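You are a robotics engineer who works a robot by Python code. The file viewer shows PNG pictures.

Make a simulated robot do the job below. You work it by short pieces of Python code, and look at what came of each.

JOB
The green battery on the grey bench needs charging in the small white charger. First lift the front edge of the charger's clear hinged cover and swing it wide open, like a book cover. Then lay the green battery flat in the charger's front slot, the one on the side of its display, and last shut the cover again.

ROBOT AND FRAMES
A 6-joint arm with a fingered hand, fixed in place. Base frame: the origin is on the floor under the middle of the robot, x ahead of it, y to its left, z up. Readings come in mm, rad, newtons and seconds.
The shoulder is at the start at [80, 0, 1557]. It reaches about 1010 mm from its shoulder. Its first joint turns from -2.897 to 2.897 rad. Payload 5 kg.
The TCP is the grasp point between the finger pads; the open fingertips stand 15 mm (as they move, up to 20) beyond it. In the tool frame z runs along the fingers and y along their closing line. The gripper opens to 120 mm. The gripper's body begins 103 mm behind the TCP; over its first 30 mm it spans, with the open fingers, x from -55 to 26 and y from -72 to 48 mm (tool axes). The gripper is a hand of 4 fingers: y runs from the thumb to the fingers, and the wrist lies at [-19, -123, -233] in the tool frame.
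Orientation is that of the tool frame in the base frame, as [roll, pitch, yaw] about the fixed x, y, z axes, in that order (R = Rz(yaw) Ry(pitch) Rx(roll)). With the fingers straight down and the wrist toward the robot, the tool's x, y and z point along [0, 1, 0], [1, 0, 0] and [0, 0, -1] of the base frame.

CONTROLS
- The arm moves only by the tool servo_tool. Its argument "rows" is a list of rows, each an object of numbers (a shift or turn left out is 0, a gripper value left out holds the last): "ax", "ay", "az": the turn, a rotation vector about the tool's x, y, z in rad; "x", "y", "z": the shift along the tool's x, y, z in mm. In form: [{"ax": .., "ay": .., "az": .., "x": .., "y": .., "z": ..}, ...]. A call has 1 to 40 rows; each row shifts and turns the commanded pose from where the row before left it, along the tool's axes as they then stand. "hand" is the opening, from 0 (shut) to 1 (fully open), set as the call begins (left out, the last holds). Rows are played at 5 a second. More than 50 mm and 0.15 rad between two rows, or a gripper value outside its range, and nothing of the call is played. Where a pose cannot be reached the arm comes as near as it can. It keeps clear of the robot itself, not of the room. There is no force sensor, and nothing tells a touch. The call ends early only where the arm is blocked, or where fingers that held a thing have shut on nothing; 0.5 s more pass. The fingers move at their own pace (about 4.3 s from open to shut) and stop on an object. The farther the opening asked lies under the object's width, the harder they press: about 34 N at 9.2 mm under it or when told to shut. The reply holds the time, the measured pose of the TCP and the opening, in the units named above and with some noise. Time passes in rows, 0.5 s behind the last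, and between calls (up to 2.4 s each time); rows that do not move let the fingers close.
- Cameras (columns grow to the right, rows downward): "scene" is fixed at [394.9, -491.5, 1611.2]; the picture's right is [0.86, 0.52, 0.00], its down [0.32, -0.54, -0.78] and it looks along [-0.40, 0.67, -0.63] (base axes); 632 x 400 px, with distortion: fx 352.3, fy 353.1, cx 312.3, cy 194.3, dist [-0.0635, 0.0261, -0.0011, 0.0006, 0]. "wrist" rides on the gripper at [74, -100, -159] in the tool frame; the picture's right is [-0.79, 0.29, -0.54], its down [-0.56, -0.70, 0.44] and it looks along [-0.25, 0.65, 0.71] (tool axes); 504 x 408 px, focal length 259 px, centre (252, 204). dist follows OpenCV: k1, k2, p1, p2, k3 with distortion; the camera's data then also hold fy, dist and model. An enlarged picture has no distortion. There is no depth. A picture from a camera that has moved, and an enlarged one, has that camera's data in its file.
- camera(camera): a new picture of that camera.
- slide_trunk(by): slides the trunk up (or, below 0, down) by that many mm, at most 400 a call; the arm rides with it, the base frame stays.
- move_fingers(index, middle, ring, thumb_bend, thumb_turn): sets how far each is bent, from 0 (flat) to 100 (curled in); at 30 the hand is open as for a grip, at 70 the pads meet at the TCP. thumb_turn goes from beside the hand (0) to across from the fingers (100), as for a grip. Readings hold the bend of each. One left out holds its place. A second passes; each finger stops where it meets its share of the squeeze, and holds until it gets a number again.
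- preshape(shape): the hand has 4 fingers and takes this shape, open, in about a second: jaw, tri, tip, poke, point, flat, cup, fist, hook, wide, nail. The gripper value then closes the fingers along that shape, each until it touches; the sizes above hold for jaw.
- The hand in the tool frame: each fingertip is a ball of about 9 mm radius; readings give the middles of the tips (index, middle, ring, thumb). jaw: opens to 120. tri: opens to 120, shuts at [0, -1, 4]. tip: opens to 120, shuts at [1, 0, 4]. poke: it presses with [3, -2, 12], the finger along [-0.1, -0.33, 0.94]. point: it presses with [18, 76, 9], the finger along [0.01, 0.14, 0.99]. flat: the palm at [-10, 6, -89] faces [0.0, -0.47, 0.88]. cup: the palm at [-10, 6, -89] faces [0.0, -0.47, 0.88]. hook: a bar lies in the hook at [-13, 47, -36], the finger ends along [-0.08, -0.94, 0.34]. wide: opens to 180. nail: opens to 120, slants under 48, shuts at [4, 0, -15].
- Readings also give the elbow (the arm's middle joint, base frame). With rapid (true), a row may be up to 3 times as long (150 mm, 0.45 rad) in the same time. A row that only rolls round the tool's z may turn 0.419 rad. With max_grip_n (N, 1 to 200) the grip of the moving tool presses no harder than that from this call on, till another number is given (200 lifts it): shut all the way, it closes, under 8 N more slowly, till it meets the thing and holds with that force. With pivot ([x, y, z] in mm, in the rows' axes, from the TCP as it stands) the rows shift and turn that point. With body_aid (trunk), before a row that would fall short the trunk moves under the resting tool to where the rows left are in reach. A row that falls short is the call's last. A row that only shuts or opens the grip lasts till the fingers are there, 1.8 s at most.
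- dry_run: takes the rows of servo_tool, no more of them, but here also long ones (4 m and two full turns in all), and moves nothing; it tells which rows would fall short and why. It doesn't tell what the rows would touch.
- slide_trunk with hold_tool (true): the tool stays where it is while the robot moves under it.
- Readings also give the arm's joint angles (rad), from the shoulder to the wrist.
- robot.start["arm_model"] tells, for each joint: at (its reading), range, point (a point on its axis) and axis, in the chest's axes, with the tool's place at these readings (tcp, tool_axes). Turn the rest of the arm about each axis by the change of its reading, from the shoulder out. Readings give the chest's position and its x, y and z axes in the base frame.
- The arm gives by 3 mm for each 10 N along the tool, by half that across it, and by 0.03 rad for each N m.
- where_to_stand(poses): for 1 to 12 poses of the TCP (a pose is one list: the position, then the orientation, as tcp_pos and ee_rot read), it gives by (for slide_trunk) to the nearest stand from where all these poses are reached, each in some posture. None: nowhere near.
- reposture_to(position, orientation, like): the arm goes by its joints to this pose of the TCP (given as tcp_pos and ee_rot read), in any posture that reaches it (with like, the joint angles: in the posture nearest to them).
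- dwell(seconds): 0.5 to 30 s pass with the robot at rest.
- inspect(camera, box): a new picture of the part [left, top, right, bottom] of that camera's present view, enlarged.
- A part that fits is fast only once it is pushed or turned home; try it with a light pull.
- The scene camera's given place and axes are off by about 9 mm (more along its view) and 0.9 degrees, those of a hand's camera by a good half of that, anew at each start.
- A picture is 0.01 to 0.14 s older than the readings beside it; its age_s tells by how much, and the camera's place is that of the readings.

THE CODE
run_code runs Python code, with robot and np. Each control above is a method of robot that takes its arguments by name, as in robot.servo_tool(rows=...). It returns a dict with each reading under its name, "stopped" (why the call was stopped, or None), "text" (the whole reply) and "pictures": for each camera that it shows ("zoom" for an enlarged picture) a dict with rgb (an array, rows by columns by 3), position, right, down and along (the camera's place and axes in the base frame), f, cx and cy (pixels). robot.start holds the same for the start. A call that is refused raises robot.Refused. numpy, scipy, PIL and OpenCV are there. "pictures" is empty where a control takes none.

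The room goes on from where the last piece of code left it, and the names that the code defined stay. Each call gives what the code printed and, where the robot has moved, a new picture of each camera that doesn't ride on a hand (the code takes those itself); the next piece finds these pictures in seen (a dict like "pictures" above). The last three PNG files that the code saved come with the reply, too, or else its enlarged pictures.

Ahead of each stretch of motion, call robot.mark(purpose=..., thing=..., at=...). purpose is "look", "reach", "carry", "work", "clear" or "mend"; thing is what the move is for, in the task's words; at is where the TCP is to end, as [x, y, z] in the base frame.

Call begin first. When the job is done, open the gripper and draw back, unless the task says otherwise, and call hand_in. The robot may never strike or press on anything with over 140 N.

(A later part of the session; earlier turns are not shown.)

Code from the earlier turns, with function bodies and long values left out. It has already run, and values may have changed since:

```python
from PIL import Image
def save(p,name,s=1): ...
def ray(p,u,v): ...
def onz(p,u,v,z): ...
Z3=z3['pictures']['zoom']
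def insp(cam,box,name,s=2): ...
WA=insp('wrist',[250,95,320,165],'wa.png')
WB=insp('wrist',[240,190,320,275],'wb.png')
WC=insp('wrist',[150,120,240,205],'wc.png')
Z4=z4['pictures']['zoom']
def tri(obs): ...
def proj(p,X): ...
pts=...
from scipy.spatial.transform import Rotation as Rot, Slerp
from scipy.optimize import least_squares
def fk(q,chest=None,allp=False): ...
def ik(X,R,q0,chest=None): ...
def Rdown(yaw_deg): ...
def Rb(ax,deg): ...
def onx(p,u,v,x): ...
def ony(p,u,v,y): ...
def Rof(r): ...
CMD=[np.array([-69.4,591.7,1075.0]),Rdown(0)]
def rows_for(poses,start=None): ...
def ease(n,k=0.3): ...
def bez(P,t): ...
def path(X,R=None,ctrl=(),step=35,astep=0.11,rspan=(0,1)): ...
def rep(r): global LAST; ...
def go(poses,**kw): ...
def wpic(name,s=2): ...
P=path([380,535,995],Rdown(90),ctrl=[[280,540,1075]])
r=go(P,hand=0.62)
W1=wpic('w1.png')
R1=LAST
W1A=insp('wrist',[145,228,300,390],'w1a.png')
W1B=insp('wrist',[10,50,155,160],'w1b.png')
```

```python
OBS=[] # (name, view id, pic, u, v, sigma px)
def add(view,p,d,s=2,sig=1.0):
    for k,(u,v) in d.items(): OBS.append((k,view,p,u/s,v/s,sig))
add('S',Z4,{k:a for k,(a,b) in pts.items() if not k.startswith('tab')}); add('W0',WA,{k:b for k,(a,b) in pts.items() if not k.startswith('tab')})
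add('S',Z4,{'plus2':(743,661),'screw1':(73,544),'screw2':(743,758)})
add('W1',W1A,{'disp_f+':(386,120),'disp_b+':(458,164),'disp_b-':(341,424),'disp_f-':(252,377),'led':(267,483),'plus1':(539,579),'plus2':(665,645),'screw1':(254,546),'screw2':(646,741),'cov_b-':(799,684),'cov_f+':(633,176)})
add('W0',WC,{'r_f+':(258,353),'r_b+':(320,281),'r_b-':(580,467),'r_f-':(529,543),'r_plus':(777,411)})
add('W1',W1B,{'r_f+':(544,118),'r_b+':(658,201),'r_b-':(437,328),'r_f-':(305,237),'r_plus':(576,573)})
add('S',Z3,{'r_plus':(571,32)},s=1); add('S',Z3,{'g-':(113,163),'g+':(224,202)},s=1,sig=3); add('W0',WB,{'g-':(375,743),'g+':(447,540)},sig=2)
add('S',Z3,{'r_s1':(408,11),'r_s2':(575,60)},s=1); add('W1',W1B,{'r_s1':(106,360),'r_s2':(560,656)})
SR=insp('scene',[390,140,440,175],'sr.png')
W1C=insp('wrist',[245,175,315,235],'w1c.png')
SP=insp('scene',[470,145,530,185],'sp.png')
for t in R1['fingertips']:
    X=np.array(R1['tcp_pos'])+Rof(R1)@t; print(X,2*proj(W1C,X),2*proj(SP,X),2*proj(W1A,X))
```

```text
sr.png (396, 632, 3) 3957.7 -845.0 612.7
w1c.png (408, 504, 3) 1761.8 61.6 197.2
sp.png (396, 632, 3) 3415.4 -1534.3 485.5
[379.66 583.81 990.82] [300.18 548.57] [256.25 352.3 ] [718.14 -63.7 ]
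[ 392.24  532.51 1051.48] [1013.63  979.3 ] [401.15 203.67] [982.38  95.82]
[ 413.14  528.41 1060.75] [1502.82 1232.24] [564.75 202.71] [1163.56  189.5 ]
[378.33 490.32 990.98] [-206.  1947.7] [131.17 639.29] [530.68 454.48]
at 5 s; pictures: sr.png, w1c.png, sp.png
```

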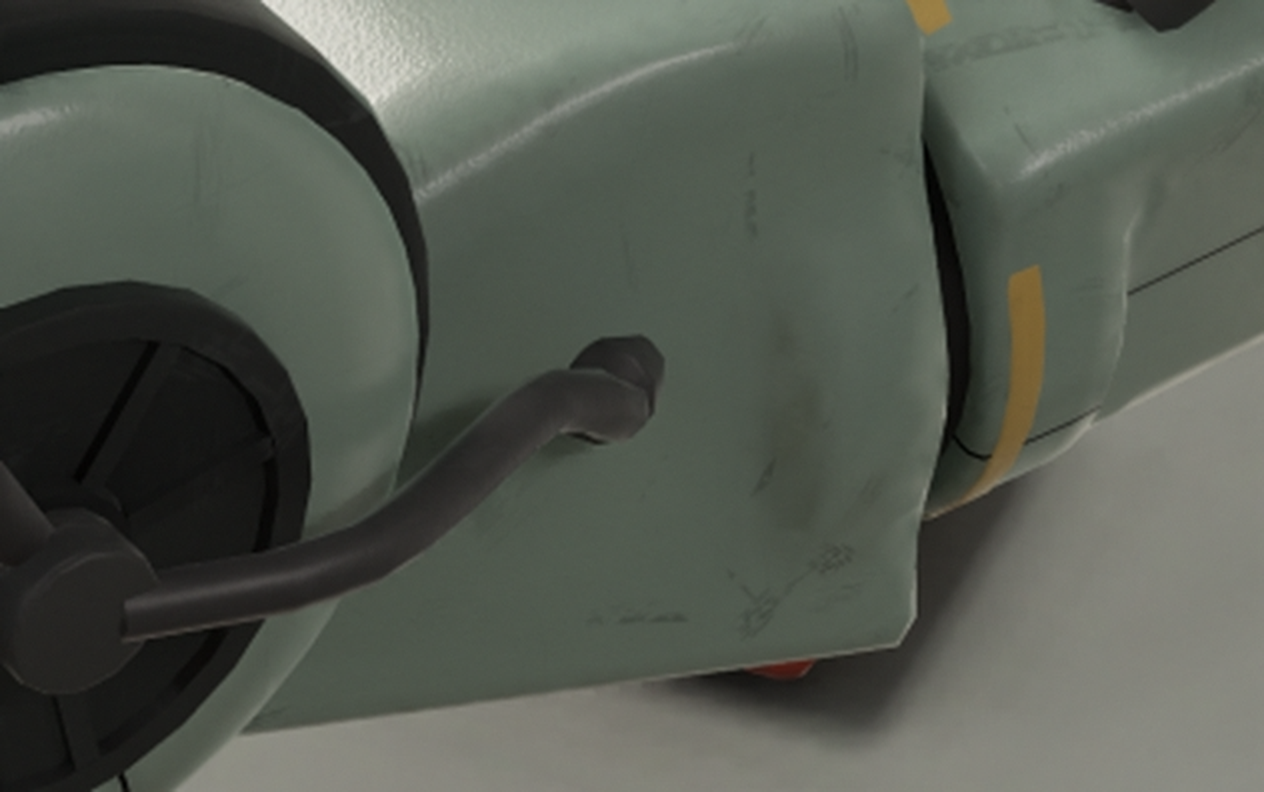

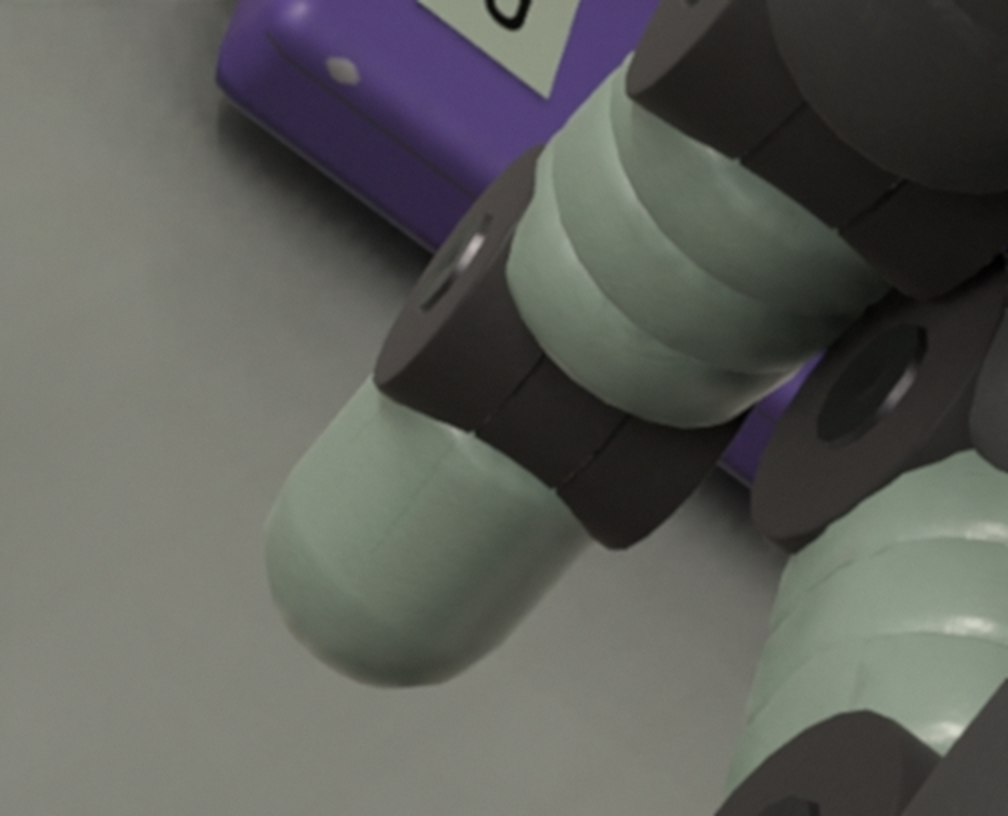

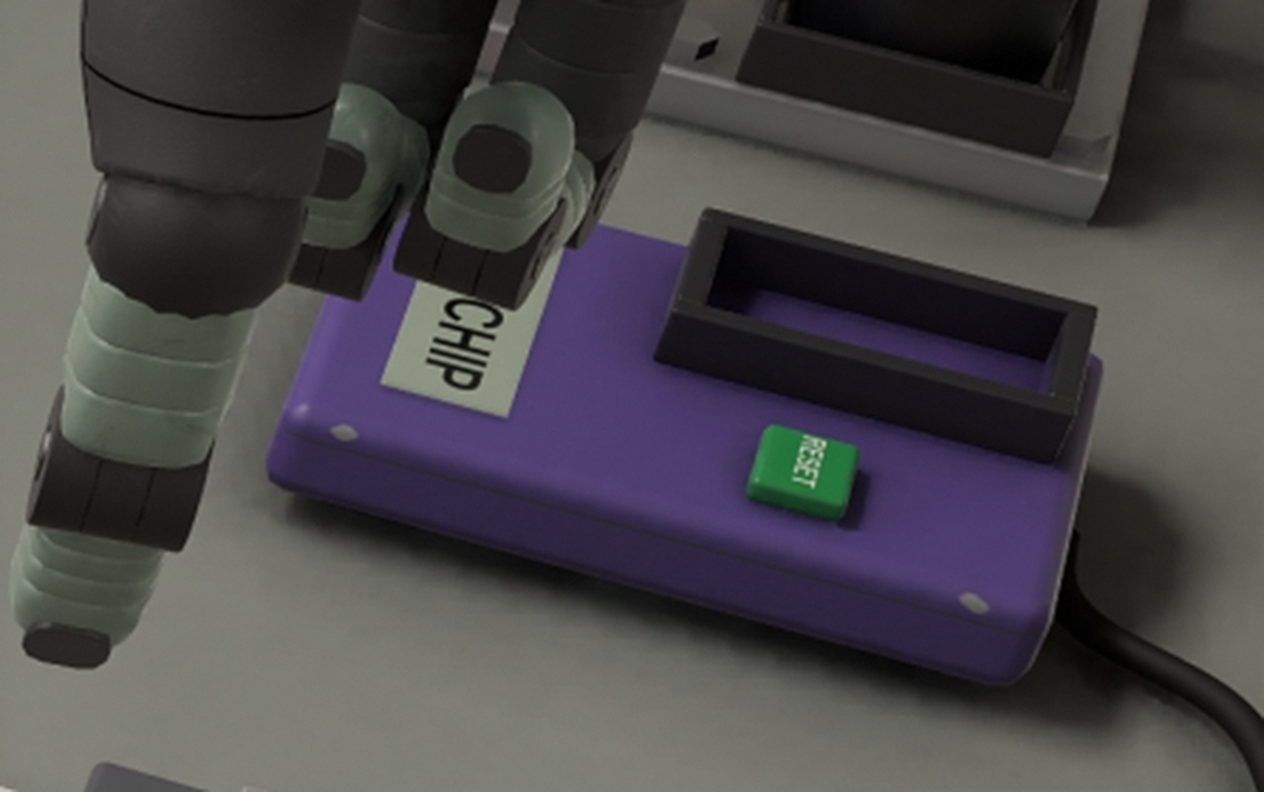

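```python
KN=[] # known points: (X, view, pic,u,v,sig, rigid with wrist cam)
def tipX(r,i): return np.array(r['tcp_pos'])+Rof(r)@np.array(r['fingertips'][i])
KN+= [(tipX(R1,0),'Wt',W1C,398/2,555/2,3),(tipX(R1,3),'Wt',W1A,580/2,462/2,4),(tipX(R1,3),'S',SP,75/2,588/2,4),(tipX(R1,2),'S',SP,510/2,142/2,4),(tipX(R1,1),'S',SP,345/2,143/2,4)]
add('S',SP,{'p_s1':(343,432),'p_b-':(509,417)});add('W1',W1C,{'p_s1':(343,70),'p_b-':(549,99)},sig=2)
def Rc(p):
    M=np.c_[p['right'],p['down'],p['along']];U,_,V=np.linalg.svd(M);return U@V
def corr(p,view,par):
    R=Rc(p);o=np.array(p['position'],float)
    e=par['S'] if view=='S' else par['W']+par.get(view,0)
    o=o+R@e[:3];R=R@Rot.from_rotvec(np.radians(e[3:])).as_matrix()
    q=dict(p);q.update(position=o,right=R[:,0],down=R[:,1],along=R[:,2]);return q
PAR={};PT={}
LEVEL=[['disp_f+','disp_b+','disp_b-','disp_f-','plus1','plus2'],['r_f+','r_b+','r_b-','r_f-','r_plus']]
def ba(verbose=True):
    global PAR,PT
    names=[n for n in dict.fromkeys(o[0] for o in OBS) if len({o[1] for o in OBS if o[0]==n})>1]
    views=['S','W']+sorted({o[1] for o in OBS}-{'S'})
    x0=np.r_[np.concatenate([PAR.get(v,np.zeros(6)) for v in views]),np.concatenate([PT[n] if n in PT else tri([(o[2],o[3],o[4]) for o in OBS if o[0]==n])[0] for n in names])]
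    def un(x): return {v:x[6*i:6*i+6] for i,v in enumerate(views)},{n:x[6*len(views)+3*i:][:3] for i,n in enumerate(names)}
    def f(x):
        par,pt=un(x);r=[];C={}
        def c(p,v):
            if (id(p),v) not in C:C[id(p),v]=corr(p,v,par)
            return C[id(p),v]
        for n,v,p,u,w_,s in OBS:
            if n in pt:r+=list((proj(c(p,v),pt[n])-[u,w_])/s)
        for X,v,p,u,w_,s in KN:r+=list((proj(c(p,v),X)-[u,w_])/s)
        for v in views:r+=list(par[v]/({'S':[6,6,9,.6,.6,.6],'W':[3.5,3.5,5,.35,.35,.35]}.get(v,[.5,.5,.5,.1,.1,.1])))
        for L in LEVEL:
            z=np.array([pt[n][2] for n in L if n in pt]);r+=list((z-z.mean())/0.3)
        return np.array(r)
    s=least_squares(f,x0,loss='soft_l1',f_scale=2);PAR,PT=un(s.x)
    if verbose:
        print('rms',np.sqrt(np.mean(s.fun**2)),'max',np.abs(s.fun).max())
        for v in views:print(v,PAR[v])
        for n in names:print(n,PT[n])
        for X,v,p,u,w_,sg in KN:print('kn',v,proj(corr(p,v,PAR),X)-[u,w_])
ba()
cS=lambda p:corr(p,'S',PAR)
cW=lambda p,v='Wt':corr(p,v,PAR)
for k,c in {'tab_f+':(546,177),'tab_b+':(626,224),'tab_f-':(456,400)}.items():
    a,b=pts[k];print(k,*tri([(cS(Z4),a[0]/2,a[1]/2),(cW(WA,'W0'),b[0]/2,b[1]/2),(cW(W1A,'W1'),c[0]/2,c[1]/2)]))
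```

```text
rms 0.4310081886273431 max 1.6653557192394157
S [ 9.07  6.35 11.5   0.19  0.18  0.44]
W [-5.83 -0.13  1.69 -0.01 -0.12  0.06]
W0 [-0.11  0.09 -0.06 -0.01 -0.01 -0.01]
W1 [-0.    0.45  0.05 -0.08 -0.    0.02]
disp_f+ [357.89 569.31 887.51]
disp_b+ [377.37 569.15 887.51]
disp_b- [377.35 509.41 887.41]
disp_f- [357.63 509.3  887.45]
led [368.82 494.43 888.22]
plus1 [428.33 501.12 887.45]
cov_f+ [410.21 578.06 909.  ]
cov_b+ [479.65 578.46 908.65]
cov_b- [478.99 500.02 909.34]
cov_f- [409.75 500.3  909.02]
slot_f-bot [414.82 508.76 887.9 ]
plus2 [460.45 500.85 887.54]
screw1 [372.96 484.93 883.57]
screw2 [464.16 484.43 883.57]
r_f+ [123.82 713.06 884.61]
r_b+ [145.82 712.99 884.64]
r_b- [145.65 657.81 884.63]
r_f- [123.7  657.84 884.63]
r_plus [188.28 632.27 884.6 ]
g- [ 55.26 472.65 869.3 ]
g+ [103.01 470.12 869.42]
r_s1 [123.38 620.52 879.92]
r_s2 [194.74 620.14 880.11]
p_s1 [406.65 740.64 883.23]
p_b- [432.12 755.58 886.46]
kn Wt [ 0.36 -2.36]
kn Wt [-0.94 -0.6 ]
kn S [1.12 2.12]
kn S [-0.32  2.46]
kn S [-0.06  3.48]
tab_f+ [388.38 563.75 914.73] [0.3, 0.2, 0.5]
tab_b+ [408.92 563.53 914.81] [0.5, 0.5, 0.1]
tab_f- [387.92 515.1  914.98] [0.1, 0.5, 0.5]
at 5 s; pictures: none, as the robot has not moved
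```

```python
def sync():
    rs=[robot.camera(camera='wrist') for _ in range(4)]
    rs=[r for r in rs if 'tcp_pos' in r] or [LAST]
    CMD[0]=np.mean([r['tcp_pos'] for r in rs],0);CMD[1]=Rot.from_matrix([Rof(r) for r in rs]).mean().as_matrix();print('sync',len(rs),CMD[0])
sync()
robot.mark(purpose='reach',thing="front edge of the charger's cover",at=[398,539.3,915.7])
r=go(path([398,539.3,915.7],Rdown(90),ctrl=[[398,539.3,970]],step=20),hand=0.56);R2=r
W2=wpic('w2.png')
W2A=insp('wrist',[170,190,330,340],'w2a.png')
S2A=insp('scene',[455,165,515,215],'s2a.png')
```

```text
sync 1 [379.7 536.9 995.4]
t 7.0 stop None tcp [397.8, 538.5, 916.9] err [-0.2 -0.8  1.2] rot err deg [-0.03  0.11  0.15] 
 w 65.1 [47.0, 93.0, 95.0, 49.0, 100.0] [[0.1, 42.5, 5.0], [-12.5, -4.7, -54.9], [-33.4, -8.2, -65.4], [-0.1, -43.1, 3.7]] 
 q [-0.887, 0.408, 0.0, 1.131, 0.456, -1.061, -0.815] [-0.5, -0.2, 1556.6]
w2a.png (408, 504, 3) 704.7 257.4 38.1
s2a.png (396, 632, 3) 2745.2 -1049.3 230.8
at 7 s; pictures: scene, w2.png, w2a.png, s2a.png
```

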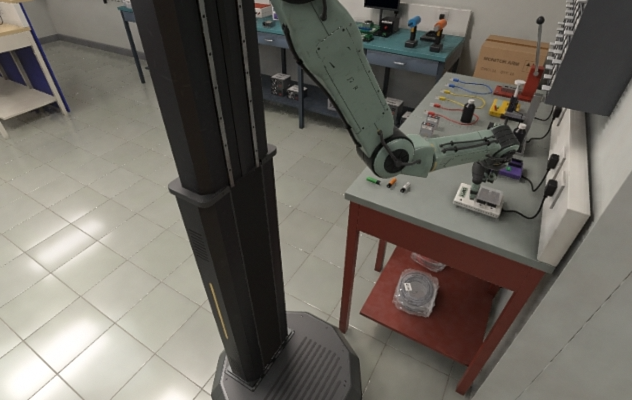

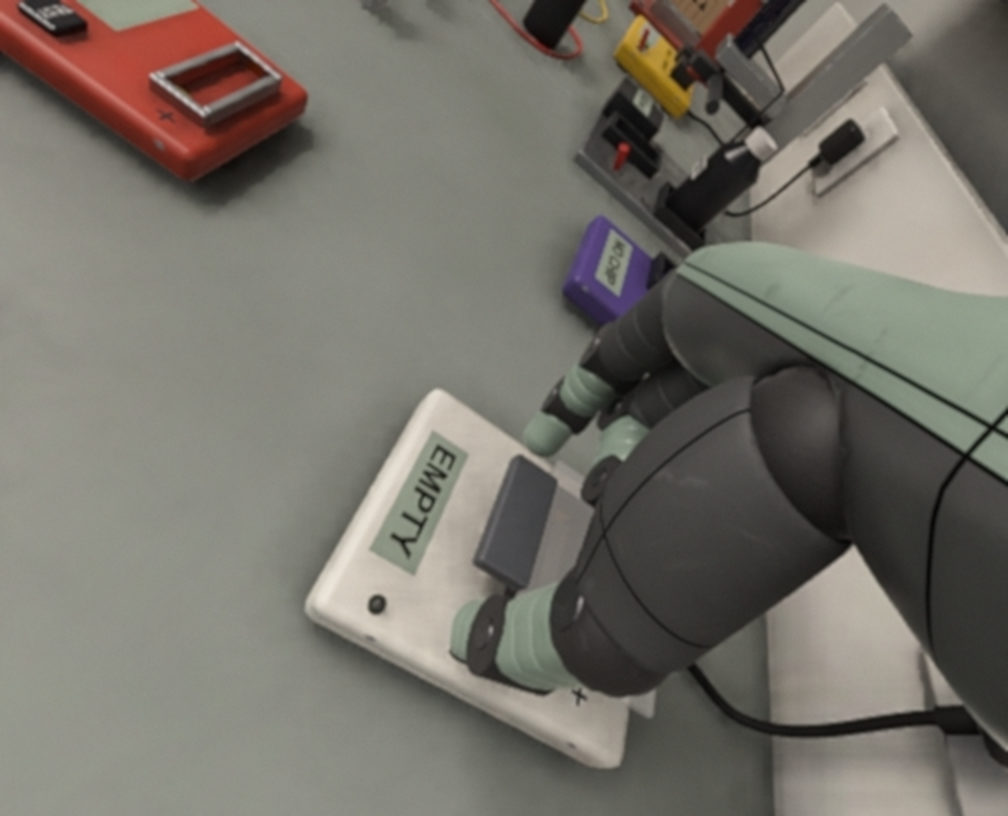

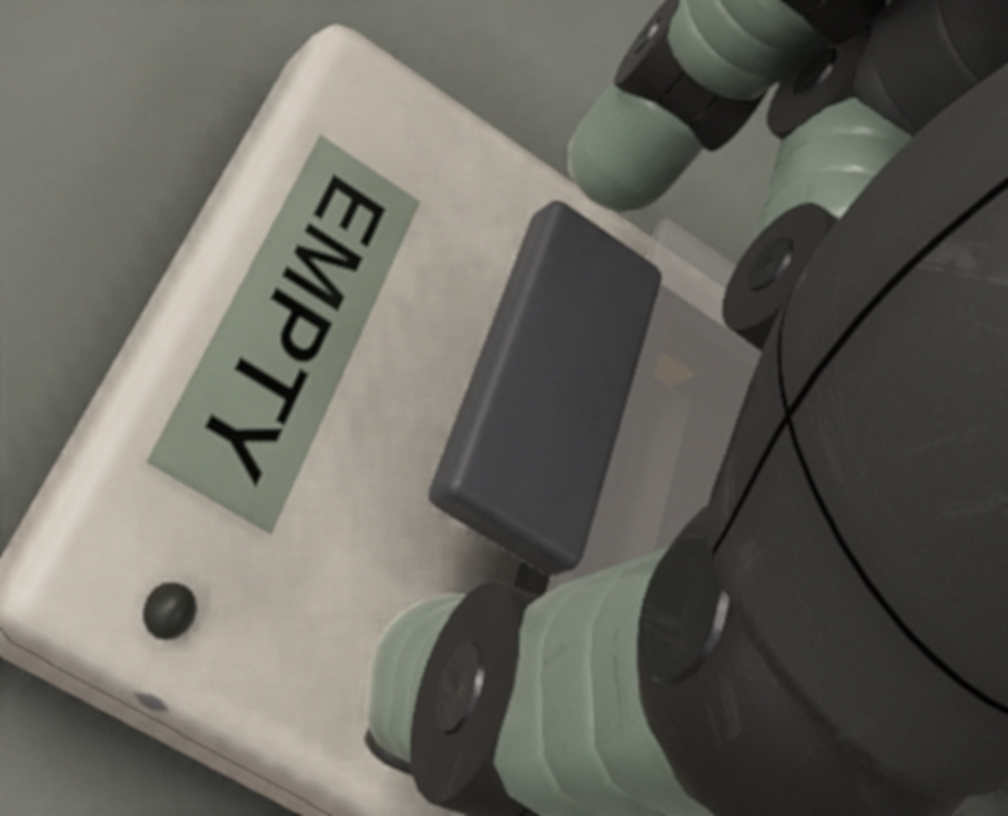

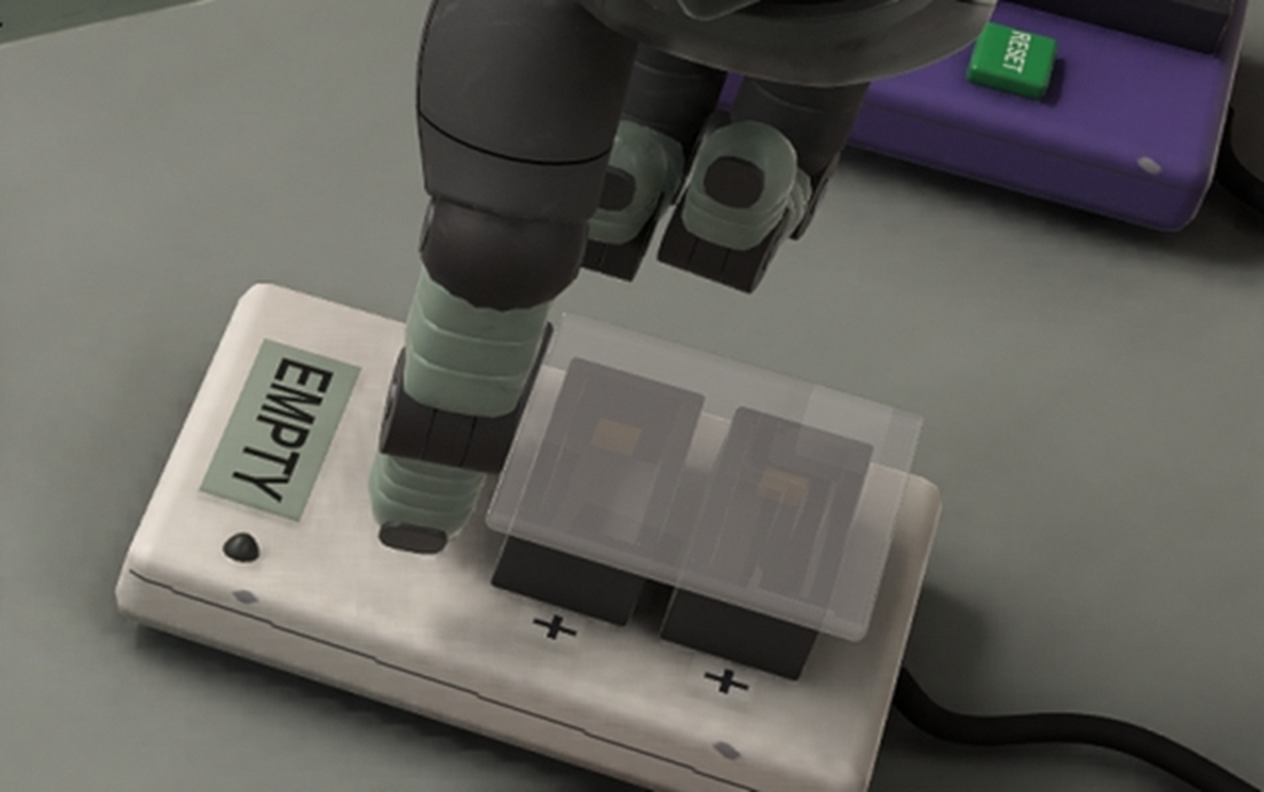

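```python
add('W2',W2A,{'disp_f+':(321,134),'disp_b+':(420,203),'disp_b-':(272,534),'disp_f-':(147,461),'led':(170,610),'screw1':(150,701),'cov_f+':(665,217)})
KN+=[(tipX(R2,0),'Wt',W2A,622/2,156/2,1.5),(tipX(R2,3),'S',S2A,420/2,492/2,4),(tipX(R2,2),'S',S2A,747/2,170/2,4)]
ba()
tb={'tab_f+':((546,177),(553,199)),'tab_b+':((626,224),(663,269)),'tab_f-':((456,400),(443,487))}
for k,(c,d) in tb.items():
    a,b=pts[k];print(k,*tri([(cS(Z4),a[0]/2,a[1]/2),(cW(WA,'W0'),b[0]/2,b[1]/2),(cW(W1A,'W1'),c[0]/2,c[1]/2),(cW(W2A,'W2'),d[0]/2,d[1]/2)]))
from PIL import ImageDraw
def boxedges(lo_,hi_,T=lambda x:x):
    import itertools
    C=[np.array(c,float) for c in itertools.product(*zip(lo_,hi_))]
    return [(T(a),T(b)) for i,a in enumerate(C) for b in C[i+1:] if np.sum(a!=b)==1]
def overlay(p,edges,name,s=2,balls=()):
    im=Image.fromarray(np.asarray(p['rgb']).astype(np.uint8));im=im.resize((im.width*s,im.height*s),Image.LANCZOS);d=ImageDraw.Draw(im)
    for a,b in edges:d.line([tuple(s*proj(p,a)),tuple(s*proj(p,b))],fill=(255,0,0))
    for X in balls:
        c=s*proj(p,X);rr=s*9*p['f']/((X-p['position'])@p['along']);d.ellipse([c[0]-rr,c[1]-rr,c[0]+rr,c[1]+rr],outline=(0,0,255))
    im.save(name)
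E=boxedges([387.5,514.5,907],[409.5,564.5,915])+boxedges([409.5,500,906],[479.5,578.5,909])
overlay(cW(W2A,'W2'),E,'o1.png',balls=[tipX(R2,0),tipX(R2,3)]);overlay(cS(Z4),E,'o2.png');overlay(cW(WA,'W0'),E,'o3.png')
print(tipX(R2,0),tipX(R2,3))
```

```text
rms 0.45655748647944233 max 1.7890496799820557
S [10.73  6.07 12.23  0.15  0.13  0.41]
W [-5.44  0.51  2.62  0.04 -0.17  0.02]
W0 [-0.09  0.04 -0.09  0.01 -0.   -0.01]
W1 [-0.18  0.29 -0.24 -0.06 -0.03  0.02]
W2 [ 0.32  0.22  0.34 -0.03  0.04 -0.01]
disp_f+ [357.83 569.43 887.39]
disp_b+ [377.44 569.18 887.39]
disp_b- [377.45 509.57 887.3 ]
disp_f- [357.63 509.55 887.33]
led [368.95 494.42 888.13]
plus1 [428.34 501.37 887.33]
cov_f+ [410.12 578.26 908.89]
cov_b+ [479.53 578.67 908.51]
cov_b- [478.94 500.34 909.19]
cov_f- [409.78 500.52 908.88]
slot_f-bot [414.84 508.98 887.77]
plus2 [460.42 501.16 887.4 ]
screw1 [373.01 485.   883.51]
screw2 [464.16 484.79 883.41]
r_f+ [123.86 712.67 884.46]
r_b+ [145.85 712.63 884.48]
r_b- [145.76 657.5  884.47]
r_f- [123.82 657.5  884.46]
r_plus [188.4  632.05 884.43]
g- [ 55.65 472.49 869.17]
g+ [103.36 470.02 869.28]
r_s1 [123.57 620.23 879.75]
r_s2 [194.87 619.95 879.92]
p_s1 [406.4  740.68 882.93]
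p_b- [431.84 755.69 886.11]
kn Wt [-0.79 -5.21]
kn Wt [-2.39 -0.79]
kn S [0.95 1.9 ]
kn S [-0.06  2.09]
kn S [0.12 3.06]
kn Wt [0.56 1.13]
kn S [3.53 1.03]
kn S [0.69 0.12]
tab_f+ [388.26 563.84 914.54] [0.3, 0.3, 0.4, 0.3]
tab_b+ [408.84 563.79 914.8 ] [0.3, 0.6, 0.1, 0.5]
tab_f- [387.78 515.21 914.76] [0.1, 0.7, 0.4, 0.6]
[397.58 581.   911.88] [398.   495.4  913.23]
at 7 s; pictures: o1.png, o2.png, o3.png
```

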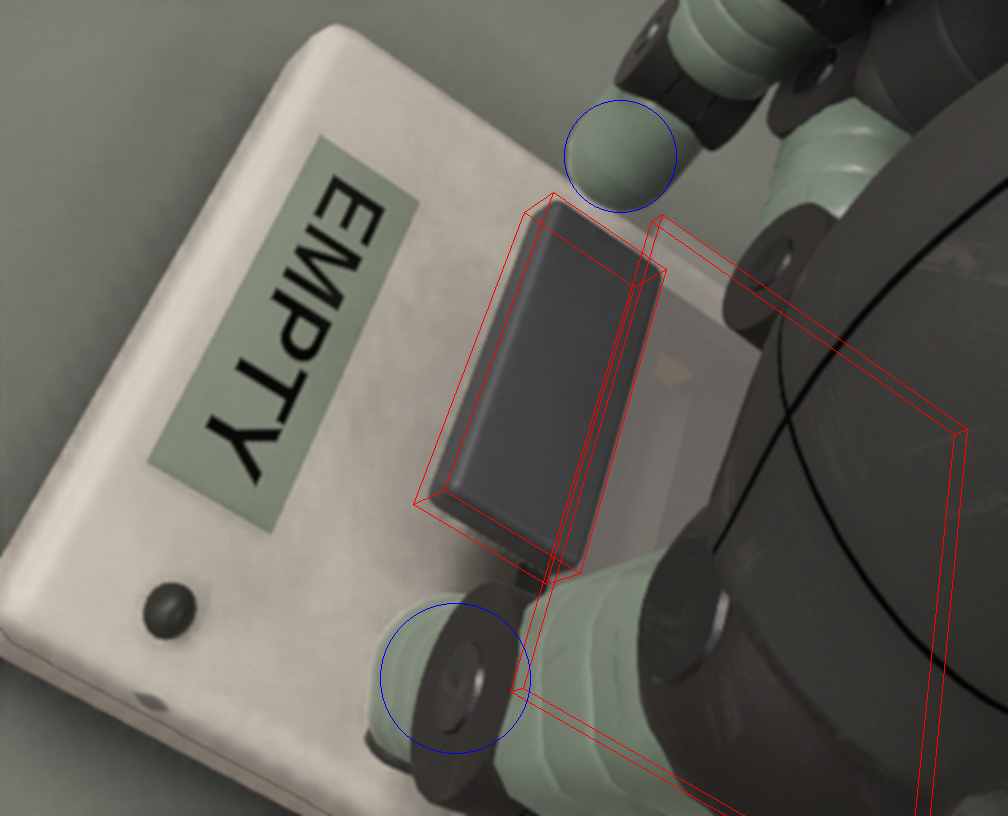

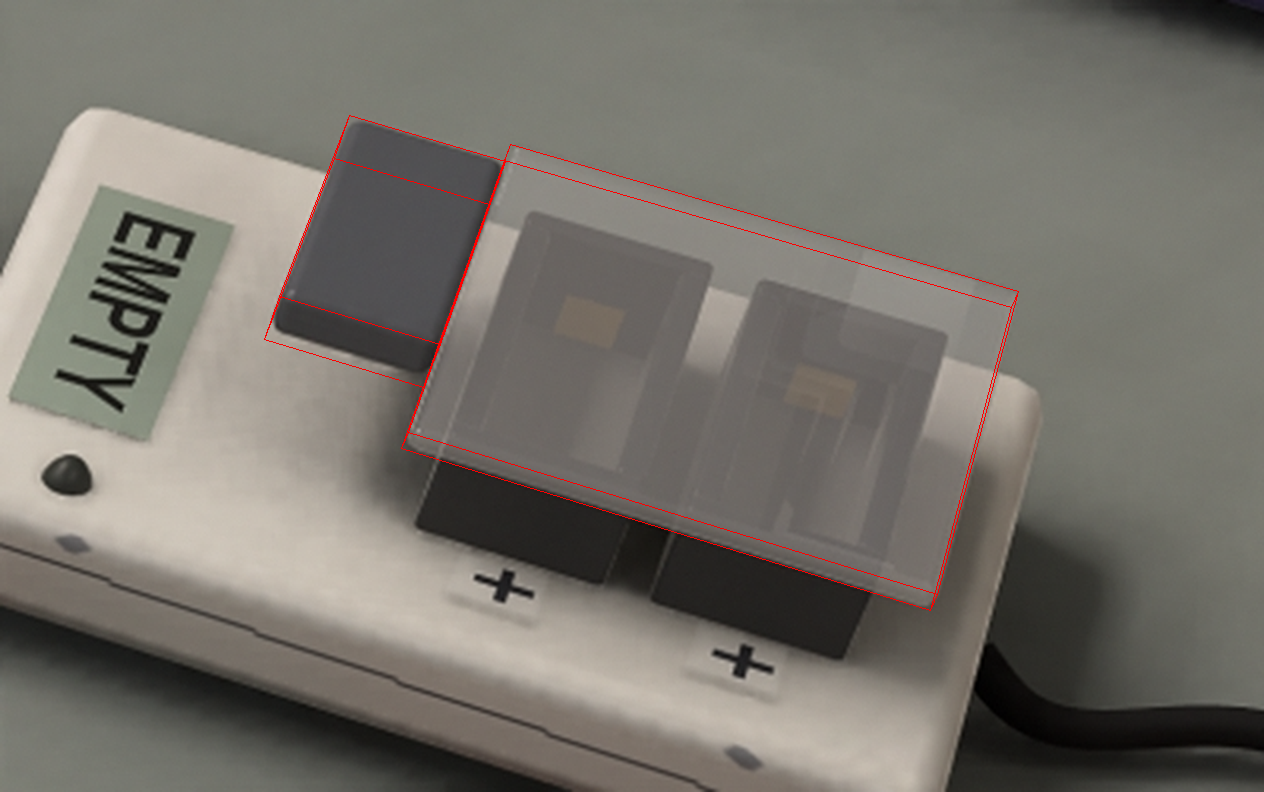

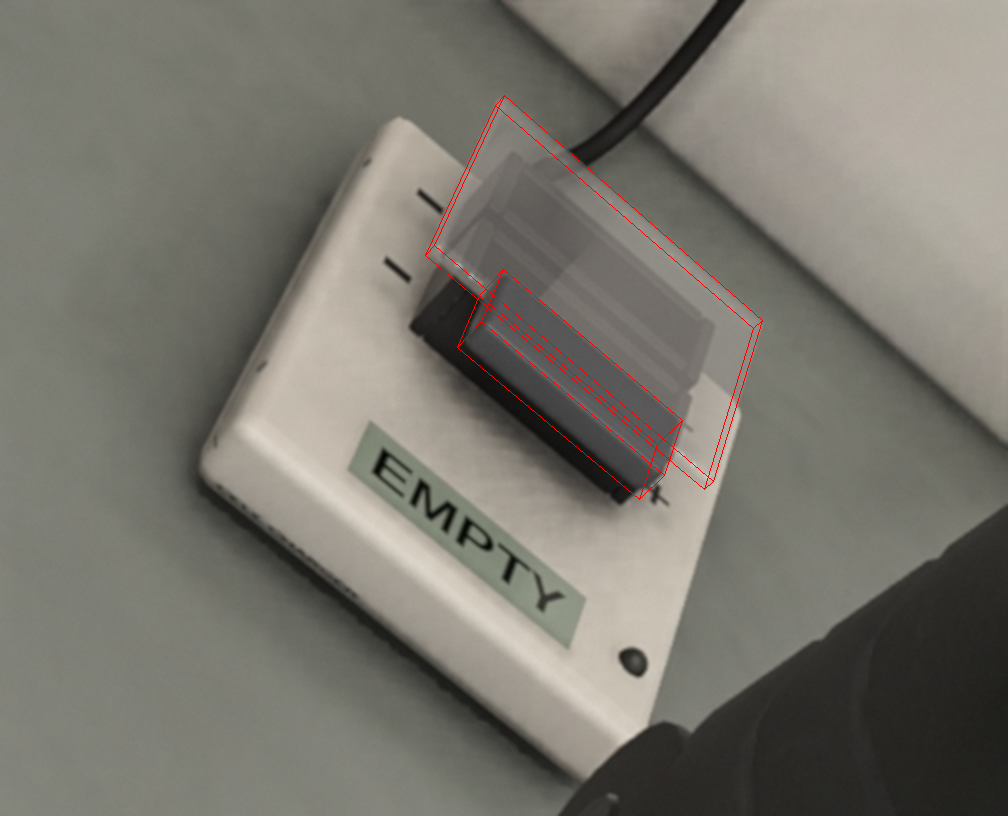

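```python
robot.mark(purpose='work',thing="front edge of the charger's cover",at=[398.3,539.6,916])
X=CMD[0]+[0.5,1.1,-0.9]
r=go([(X,CMD[1]),(X,CMD[1])],hand=0.3,max_grip_n=4);R3=r
print(r['text'])
W3A=insp('wrist',[170,190,330,340],'w3a.png')
S3A=insp('scene',[455,165,515,215],'s3a.png')
print(tipX(r,0),tipX(r,3))
```

```text
t 7.9 stop None tcp [398.5, 538.7, 914.8] err [ 0.  -1.7 -0. ] rot err deg [-0.03  0.11  0.15] 
 w 47.6 [53.0, 94.0, 95.0, 54.0, 100.0] [[0.4, 32.8, 4.5], [-11.9, -3.4, -56.7], [-32.8, -7.8, -65.6], [0.6, -32.5, 3.0]] 
 q [-0.887, 0.412, 0.0, 1.119, 0.457, -1.052, -0.819] [-0.4, -0.0, 1556.6]
t: 7.9
tcp_pos: [398.5, 538.7, 914.8]
ee_rot: [-3.141, -0.002, -3.139]
width: 47.6
shape: tip
bend: [53.0, 94.0, 95.0, 54.0, 100.0]
fingertips: [[0.4, 32.8, 4.5], [-11.9, -3.4, -56.7], [-32.8, -7.8, -65.6], [0.6, -32.5, 3.0]]
joint angles: [-0.887, 0.412, 0.0, 1.119, 0.457, -1.052, -0.819]
elbow: [206.5, 154.6, 1197.8]
joints allow a turn about the tool's z of: [2.094, -0.698]
trunk travel left (down, up): [-836.0, 4.0]
chest position: [-0.4, -0.0, 1556.6]
chest axes: [[1.0, 0.0, 0.0], [0.0, 1.0, -0.0002], [0.0, 0.0002, 1.0]]
w3a.png (408, 504, 3) 704.7 257.4 38.1
s3a.png (396, 632, 3) 2745.2 -1049.3 230.8
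[398.01 571.5  910.28] [397.98 506.2  911.82]
at 8 s; pictures: scene, w3a.png, s3a.png
```

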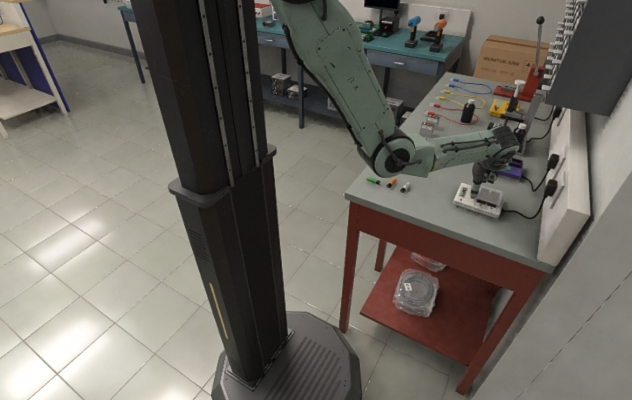

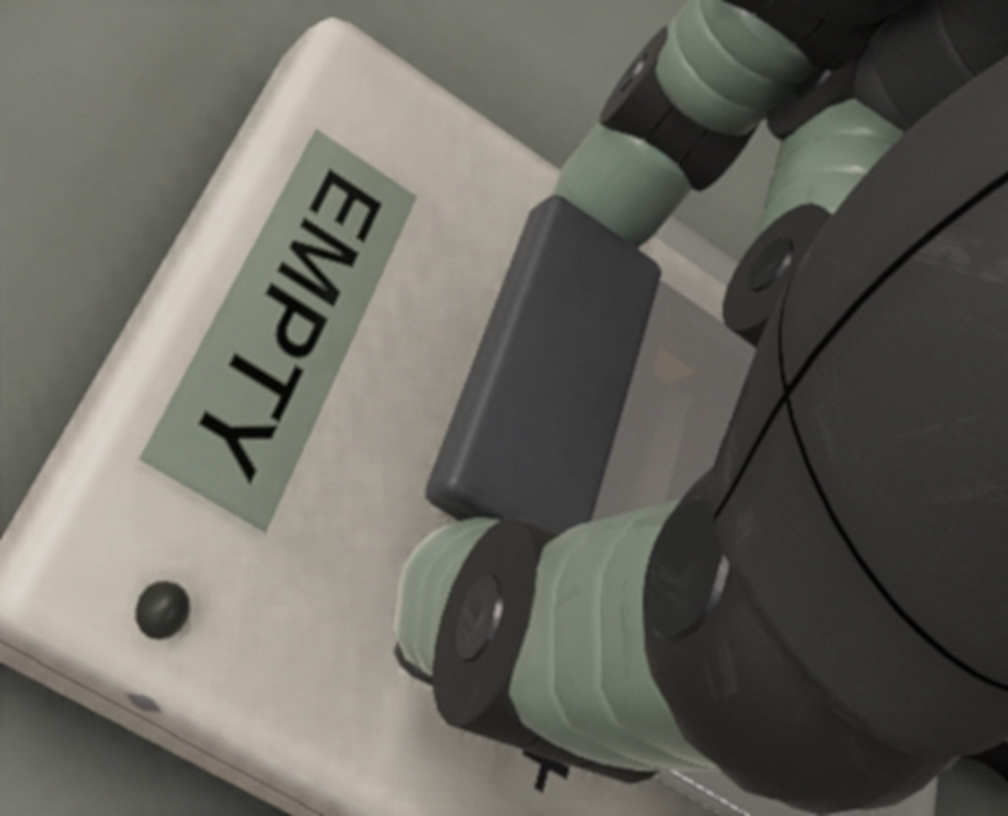

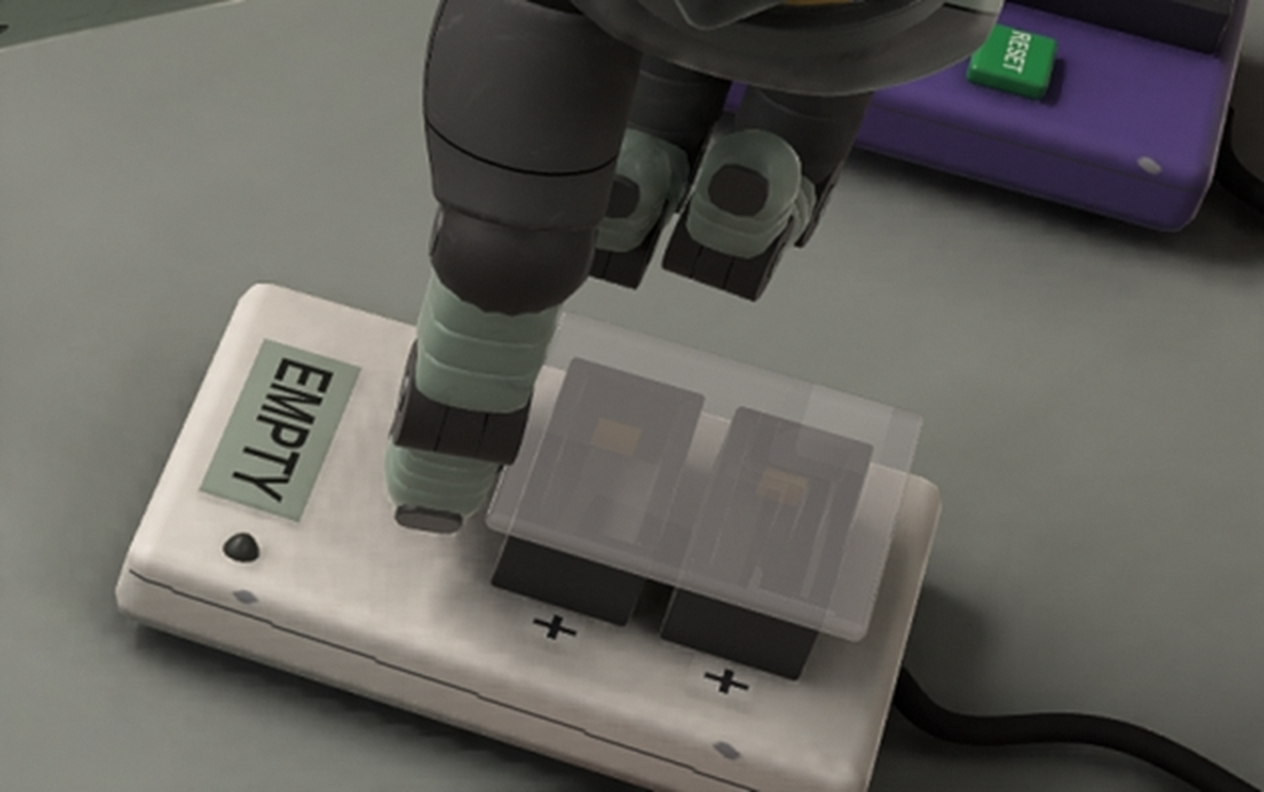

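```python
H=np.array([479.4,539.4,907.5]);G0=np.array([398,539.4,911.0]);OFF=CMD[0]-G0;OFF[1]=0.5
def arcpt(th): return H+Rb('y',th)@(G0-H)+OFF
def arc(a,b,n): return [(arcpt(a+(b-a)*s),Rdown(90)) for s in ease(n,0.25)]
robot.mark(purpose='work',thing="charger's cover",at=[float(v) for v in arcpt(105)])
r=go(arc(0,55,10));R4=r
W4A=insp('wrist',[150,190,350,400],'w4a.png')
S4A=insp('scene',[455,160,520,220],'s4a.png')
def covE(th,H=H):
    T=lambda x:H+Rb('y',th)@(x-H)
    return boxedges([388,515,908.5],[409.3,564,914.8],T)+boxedges([409.8,500.4,906],[479.3,578.5,908.9],T)
DISP=[(PT[a],PT[b]) for a,b in [('disp_f+','disp_b+'),('disp_b+','disp_b-'),('disp_b-','disp_f-'),('disp_f-','disp_f+'),('plus1','plus2')]]
overlay(cS(S4A),covE(55)+DISP,'o1.png',balls=[tipX(r,3)])
```

```text
t 10.4 stop None tcp [436.0, 538.2, 979.2] err [-0.08 -1.7  -0.79] rot err deg [-0.15  0.11  0.15] 
 w 46.7 [54.0, 98.0, 100.0, 55.0, 100.0] [[0.4, 32.8, 4.5], [-11.9, -4.0, -65.1], [-32.4, -6.6, -74.3], [0.4, -33.9, 4.6]] 
 q [-0.834, 0.468, 0.0, 1.22, 0.449, -1.216, -0.796] [-0.1, 0.1, 1556.6]
w4a.png (408, 504, 3) 503.4 255.9 27.2
s4a.png (396, 632, 3) 2285.0 -837.7 225.0
at 10 s; pictures: scene, w4a.png, s4a.png, o1.png
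```

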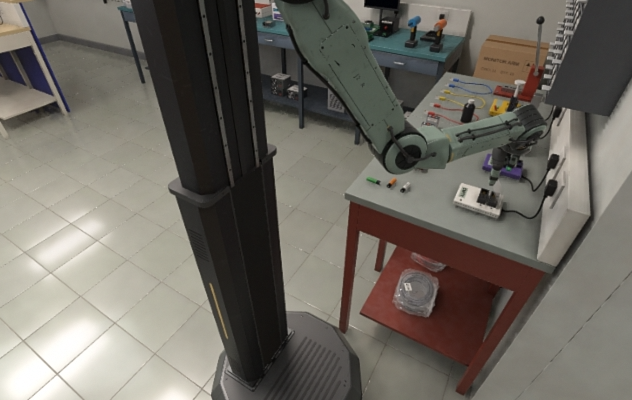

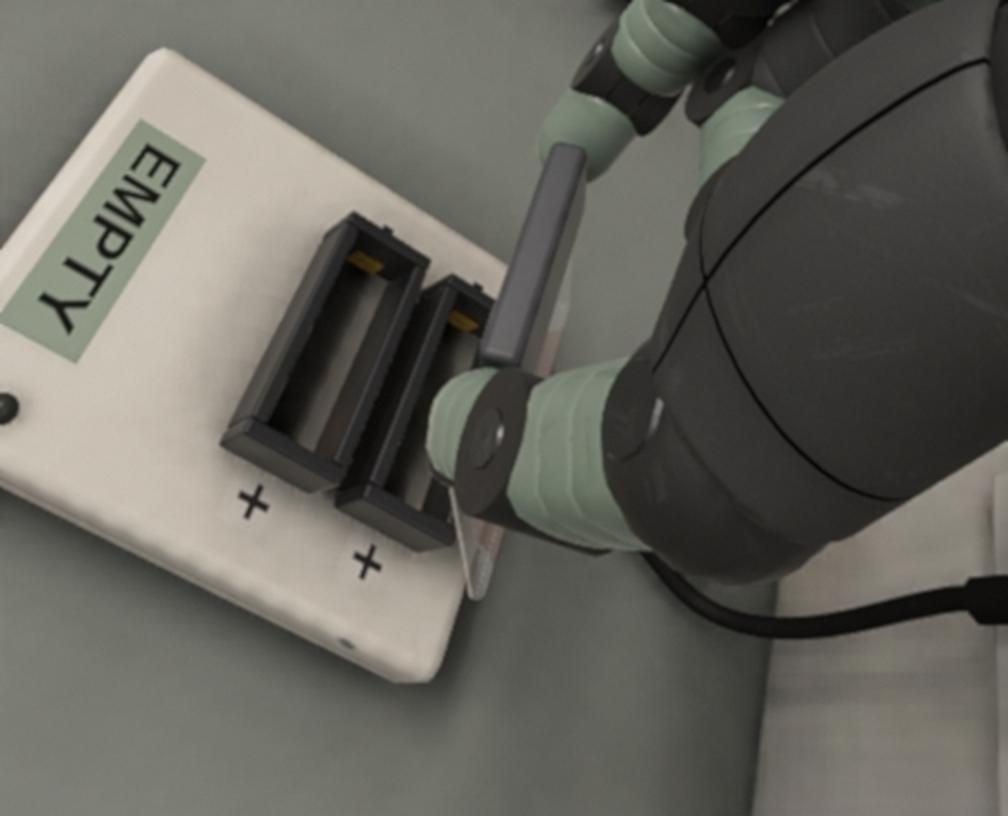

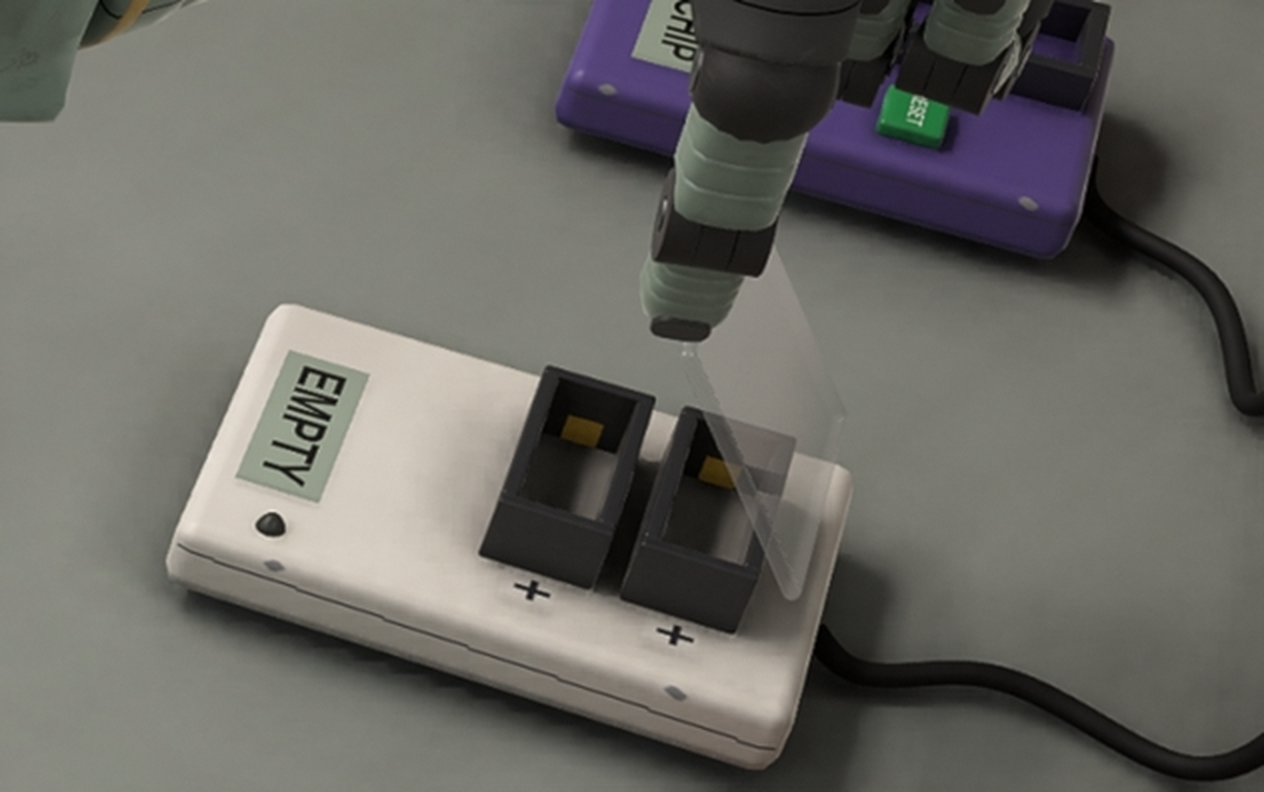

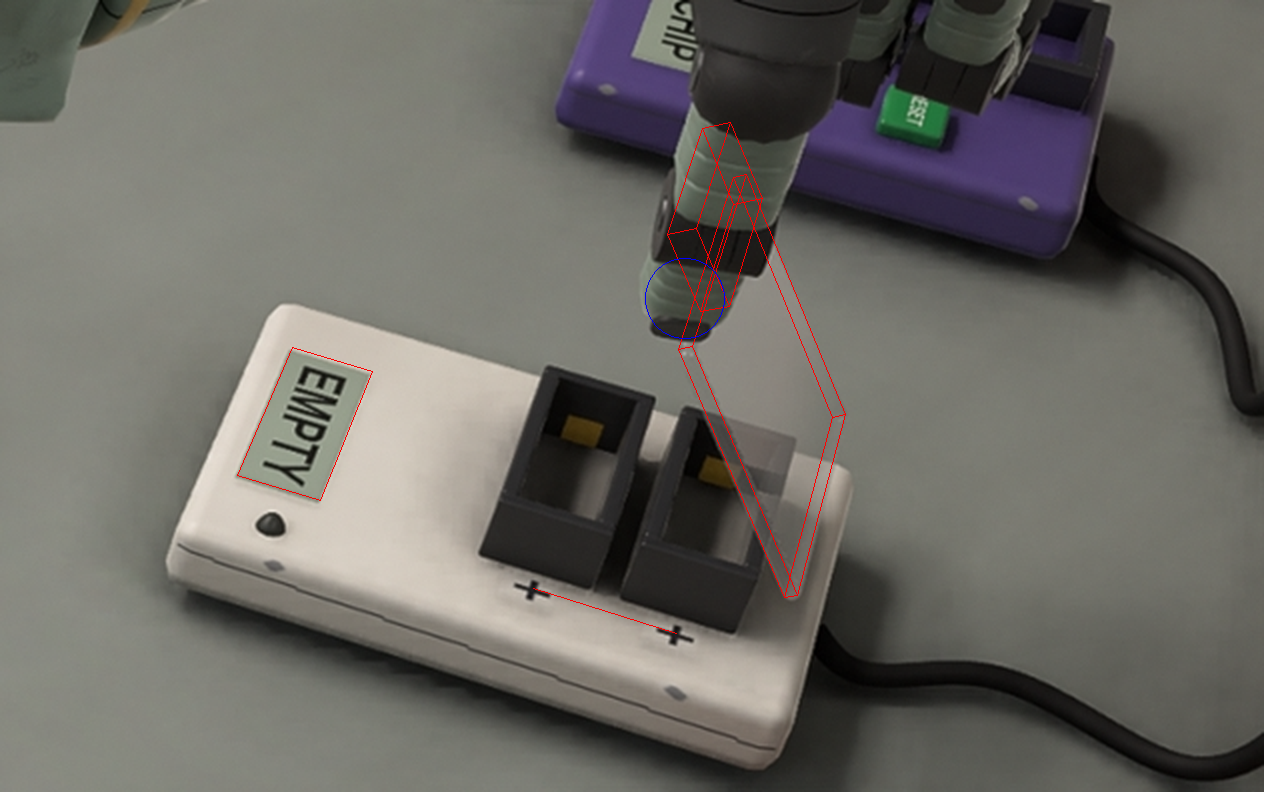

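```python
W4B=insp('wrist',[168,235,248,345],'w4b.png')
r=go(arc(55,100,9));R5=r
W5A=insp('wrist',[110,190,350,400],'w5a.png')
S5A=insp('scene',[455,160,530,222],'s5a.png')
overlay(cS(S5A),covE(100)+DISP,'o1.png',balls=[tipX(r,3)])
overlay(cW(W5A),covE(100)+DISP,'o2.png',balls=[tipX(r,0)])
save(W4B,'w4b.png',2)
```

```text
w4b.png (408, 504, 3) 961.0 415.2 -115.0
t 12.5 stop None tcp [498.8, 538.1, 990.9] err [ 1.32 -1.8   0.04] rot err deg [-0.03  0.17  0.26] 
 w 46.4 [54.0, 98.0, 100.0, 55.0, 100.0] [[-0.2, 32.3, 5.1], [-11.9, -4.0, -65.1], [-32.4, -6.6, -74.3], [1.0, -32.7, 4.3]] 
 q [-0.757, 0.602, 0.0, 1.025, 0.492, -1.197, -0.897] [-0.1, -0.1, 1556.6]
w5a.png (408, 504, 3) 503.4 294.7 27.2
s5a.png (396, 632, 3) 2206.0 -830.7 217.7
at 13 s; pictures: scene, o1.png, o2.png, w4b.png
```

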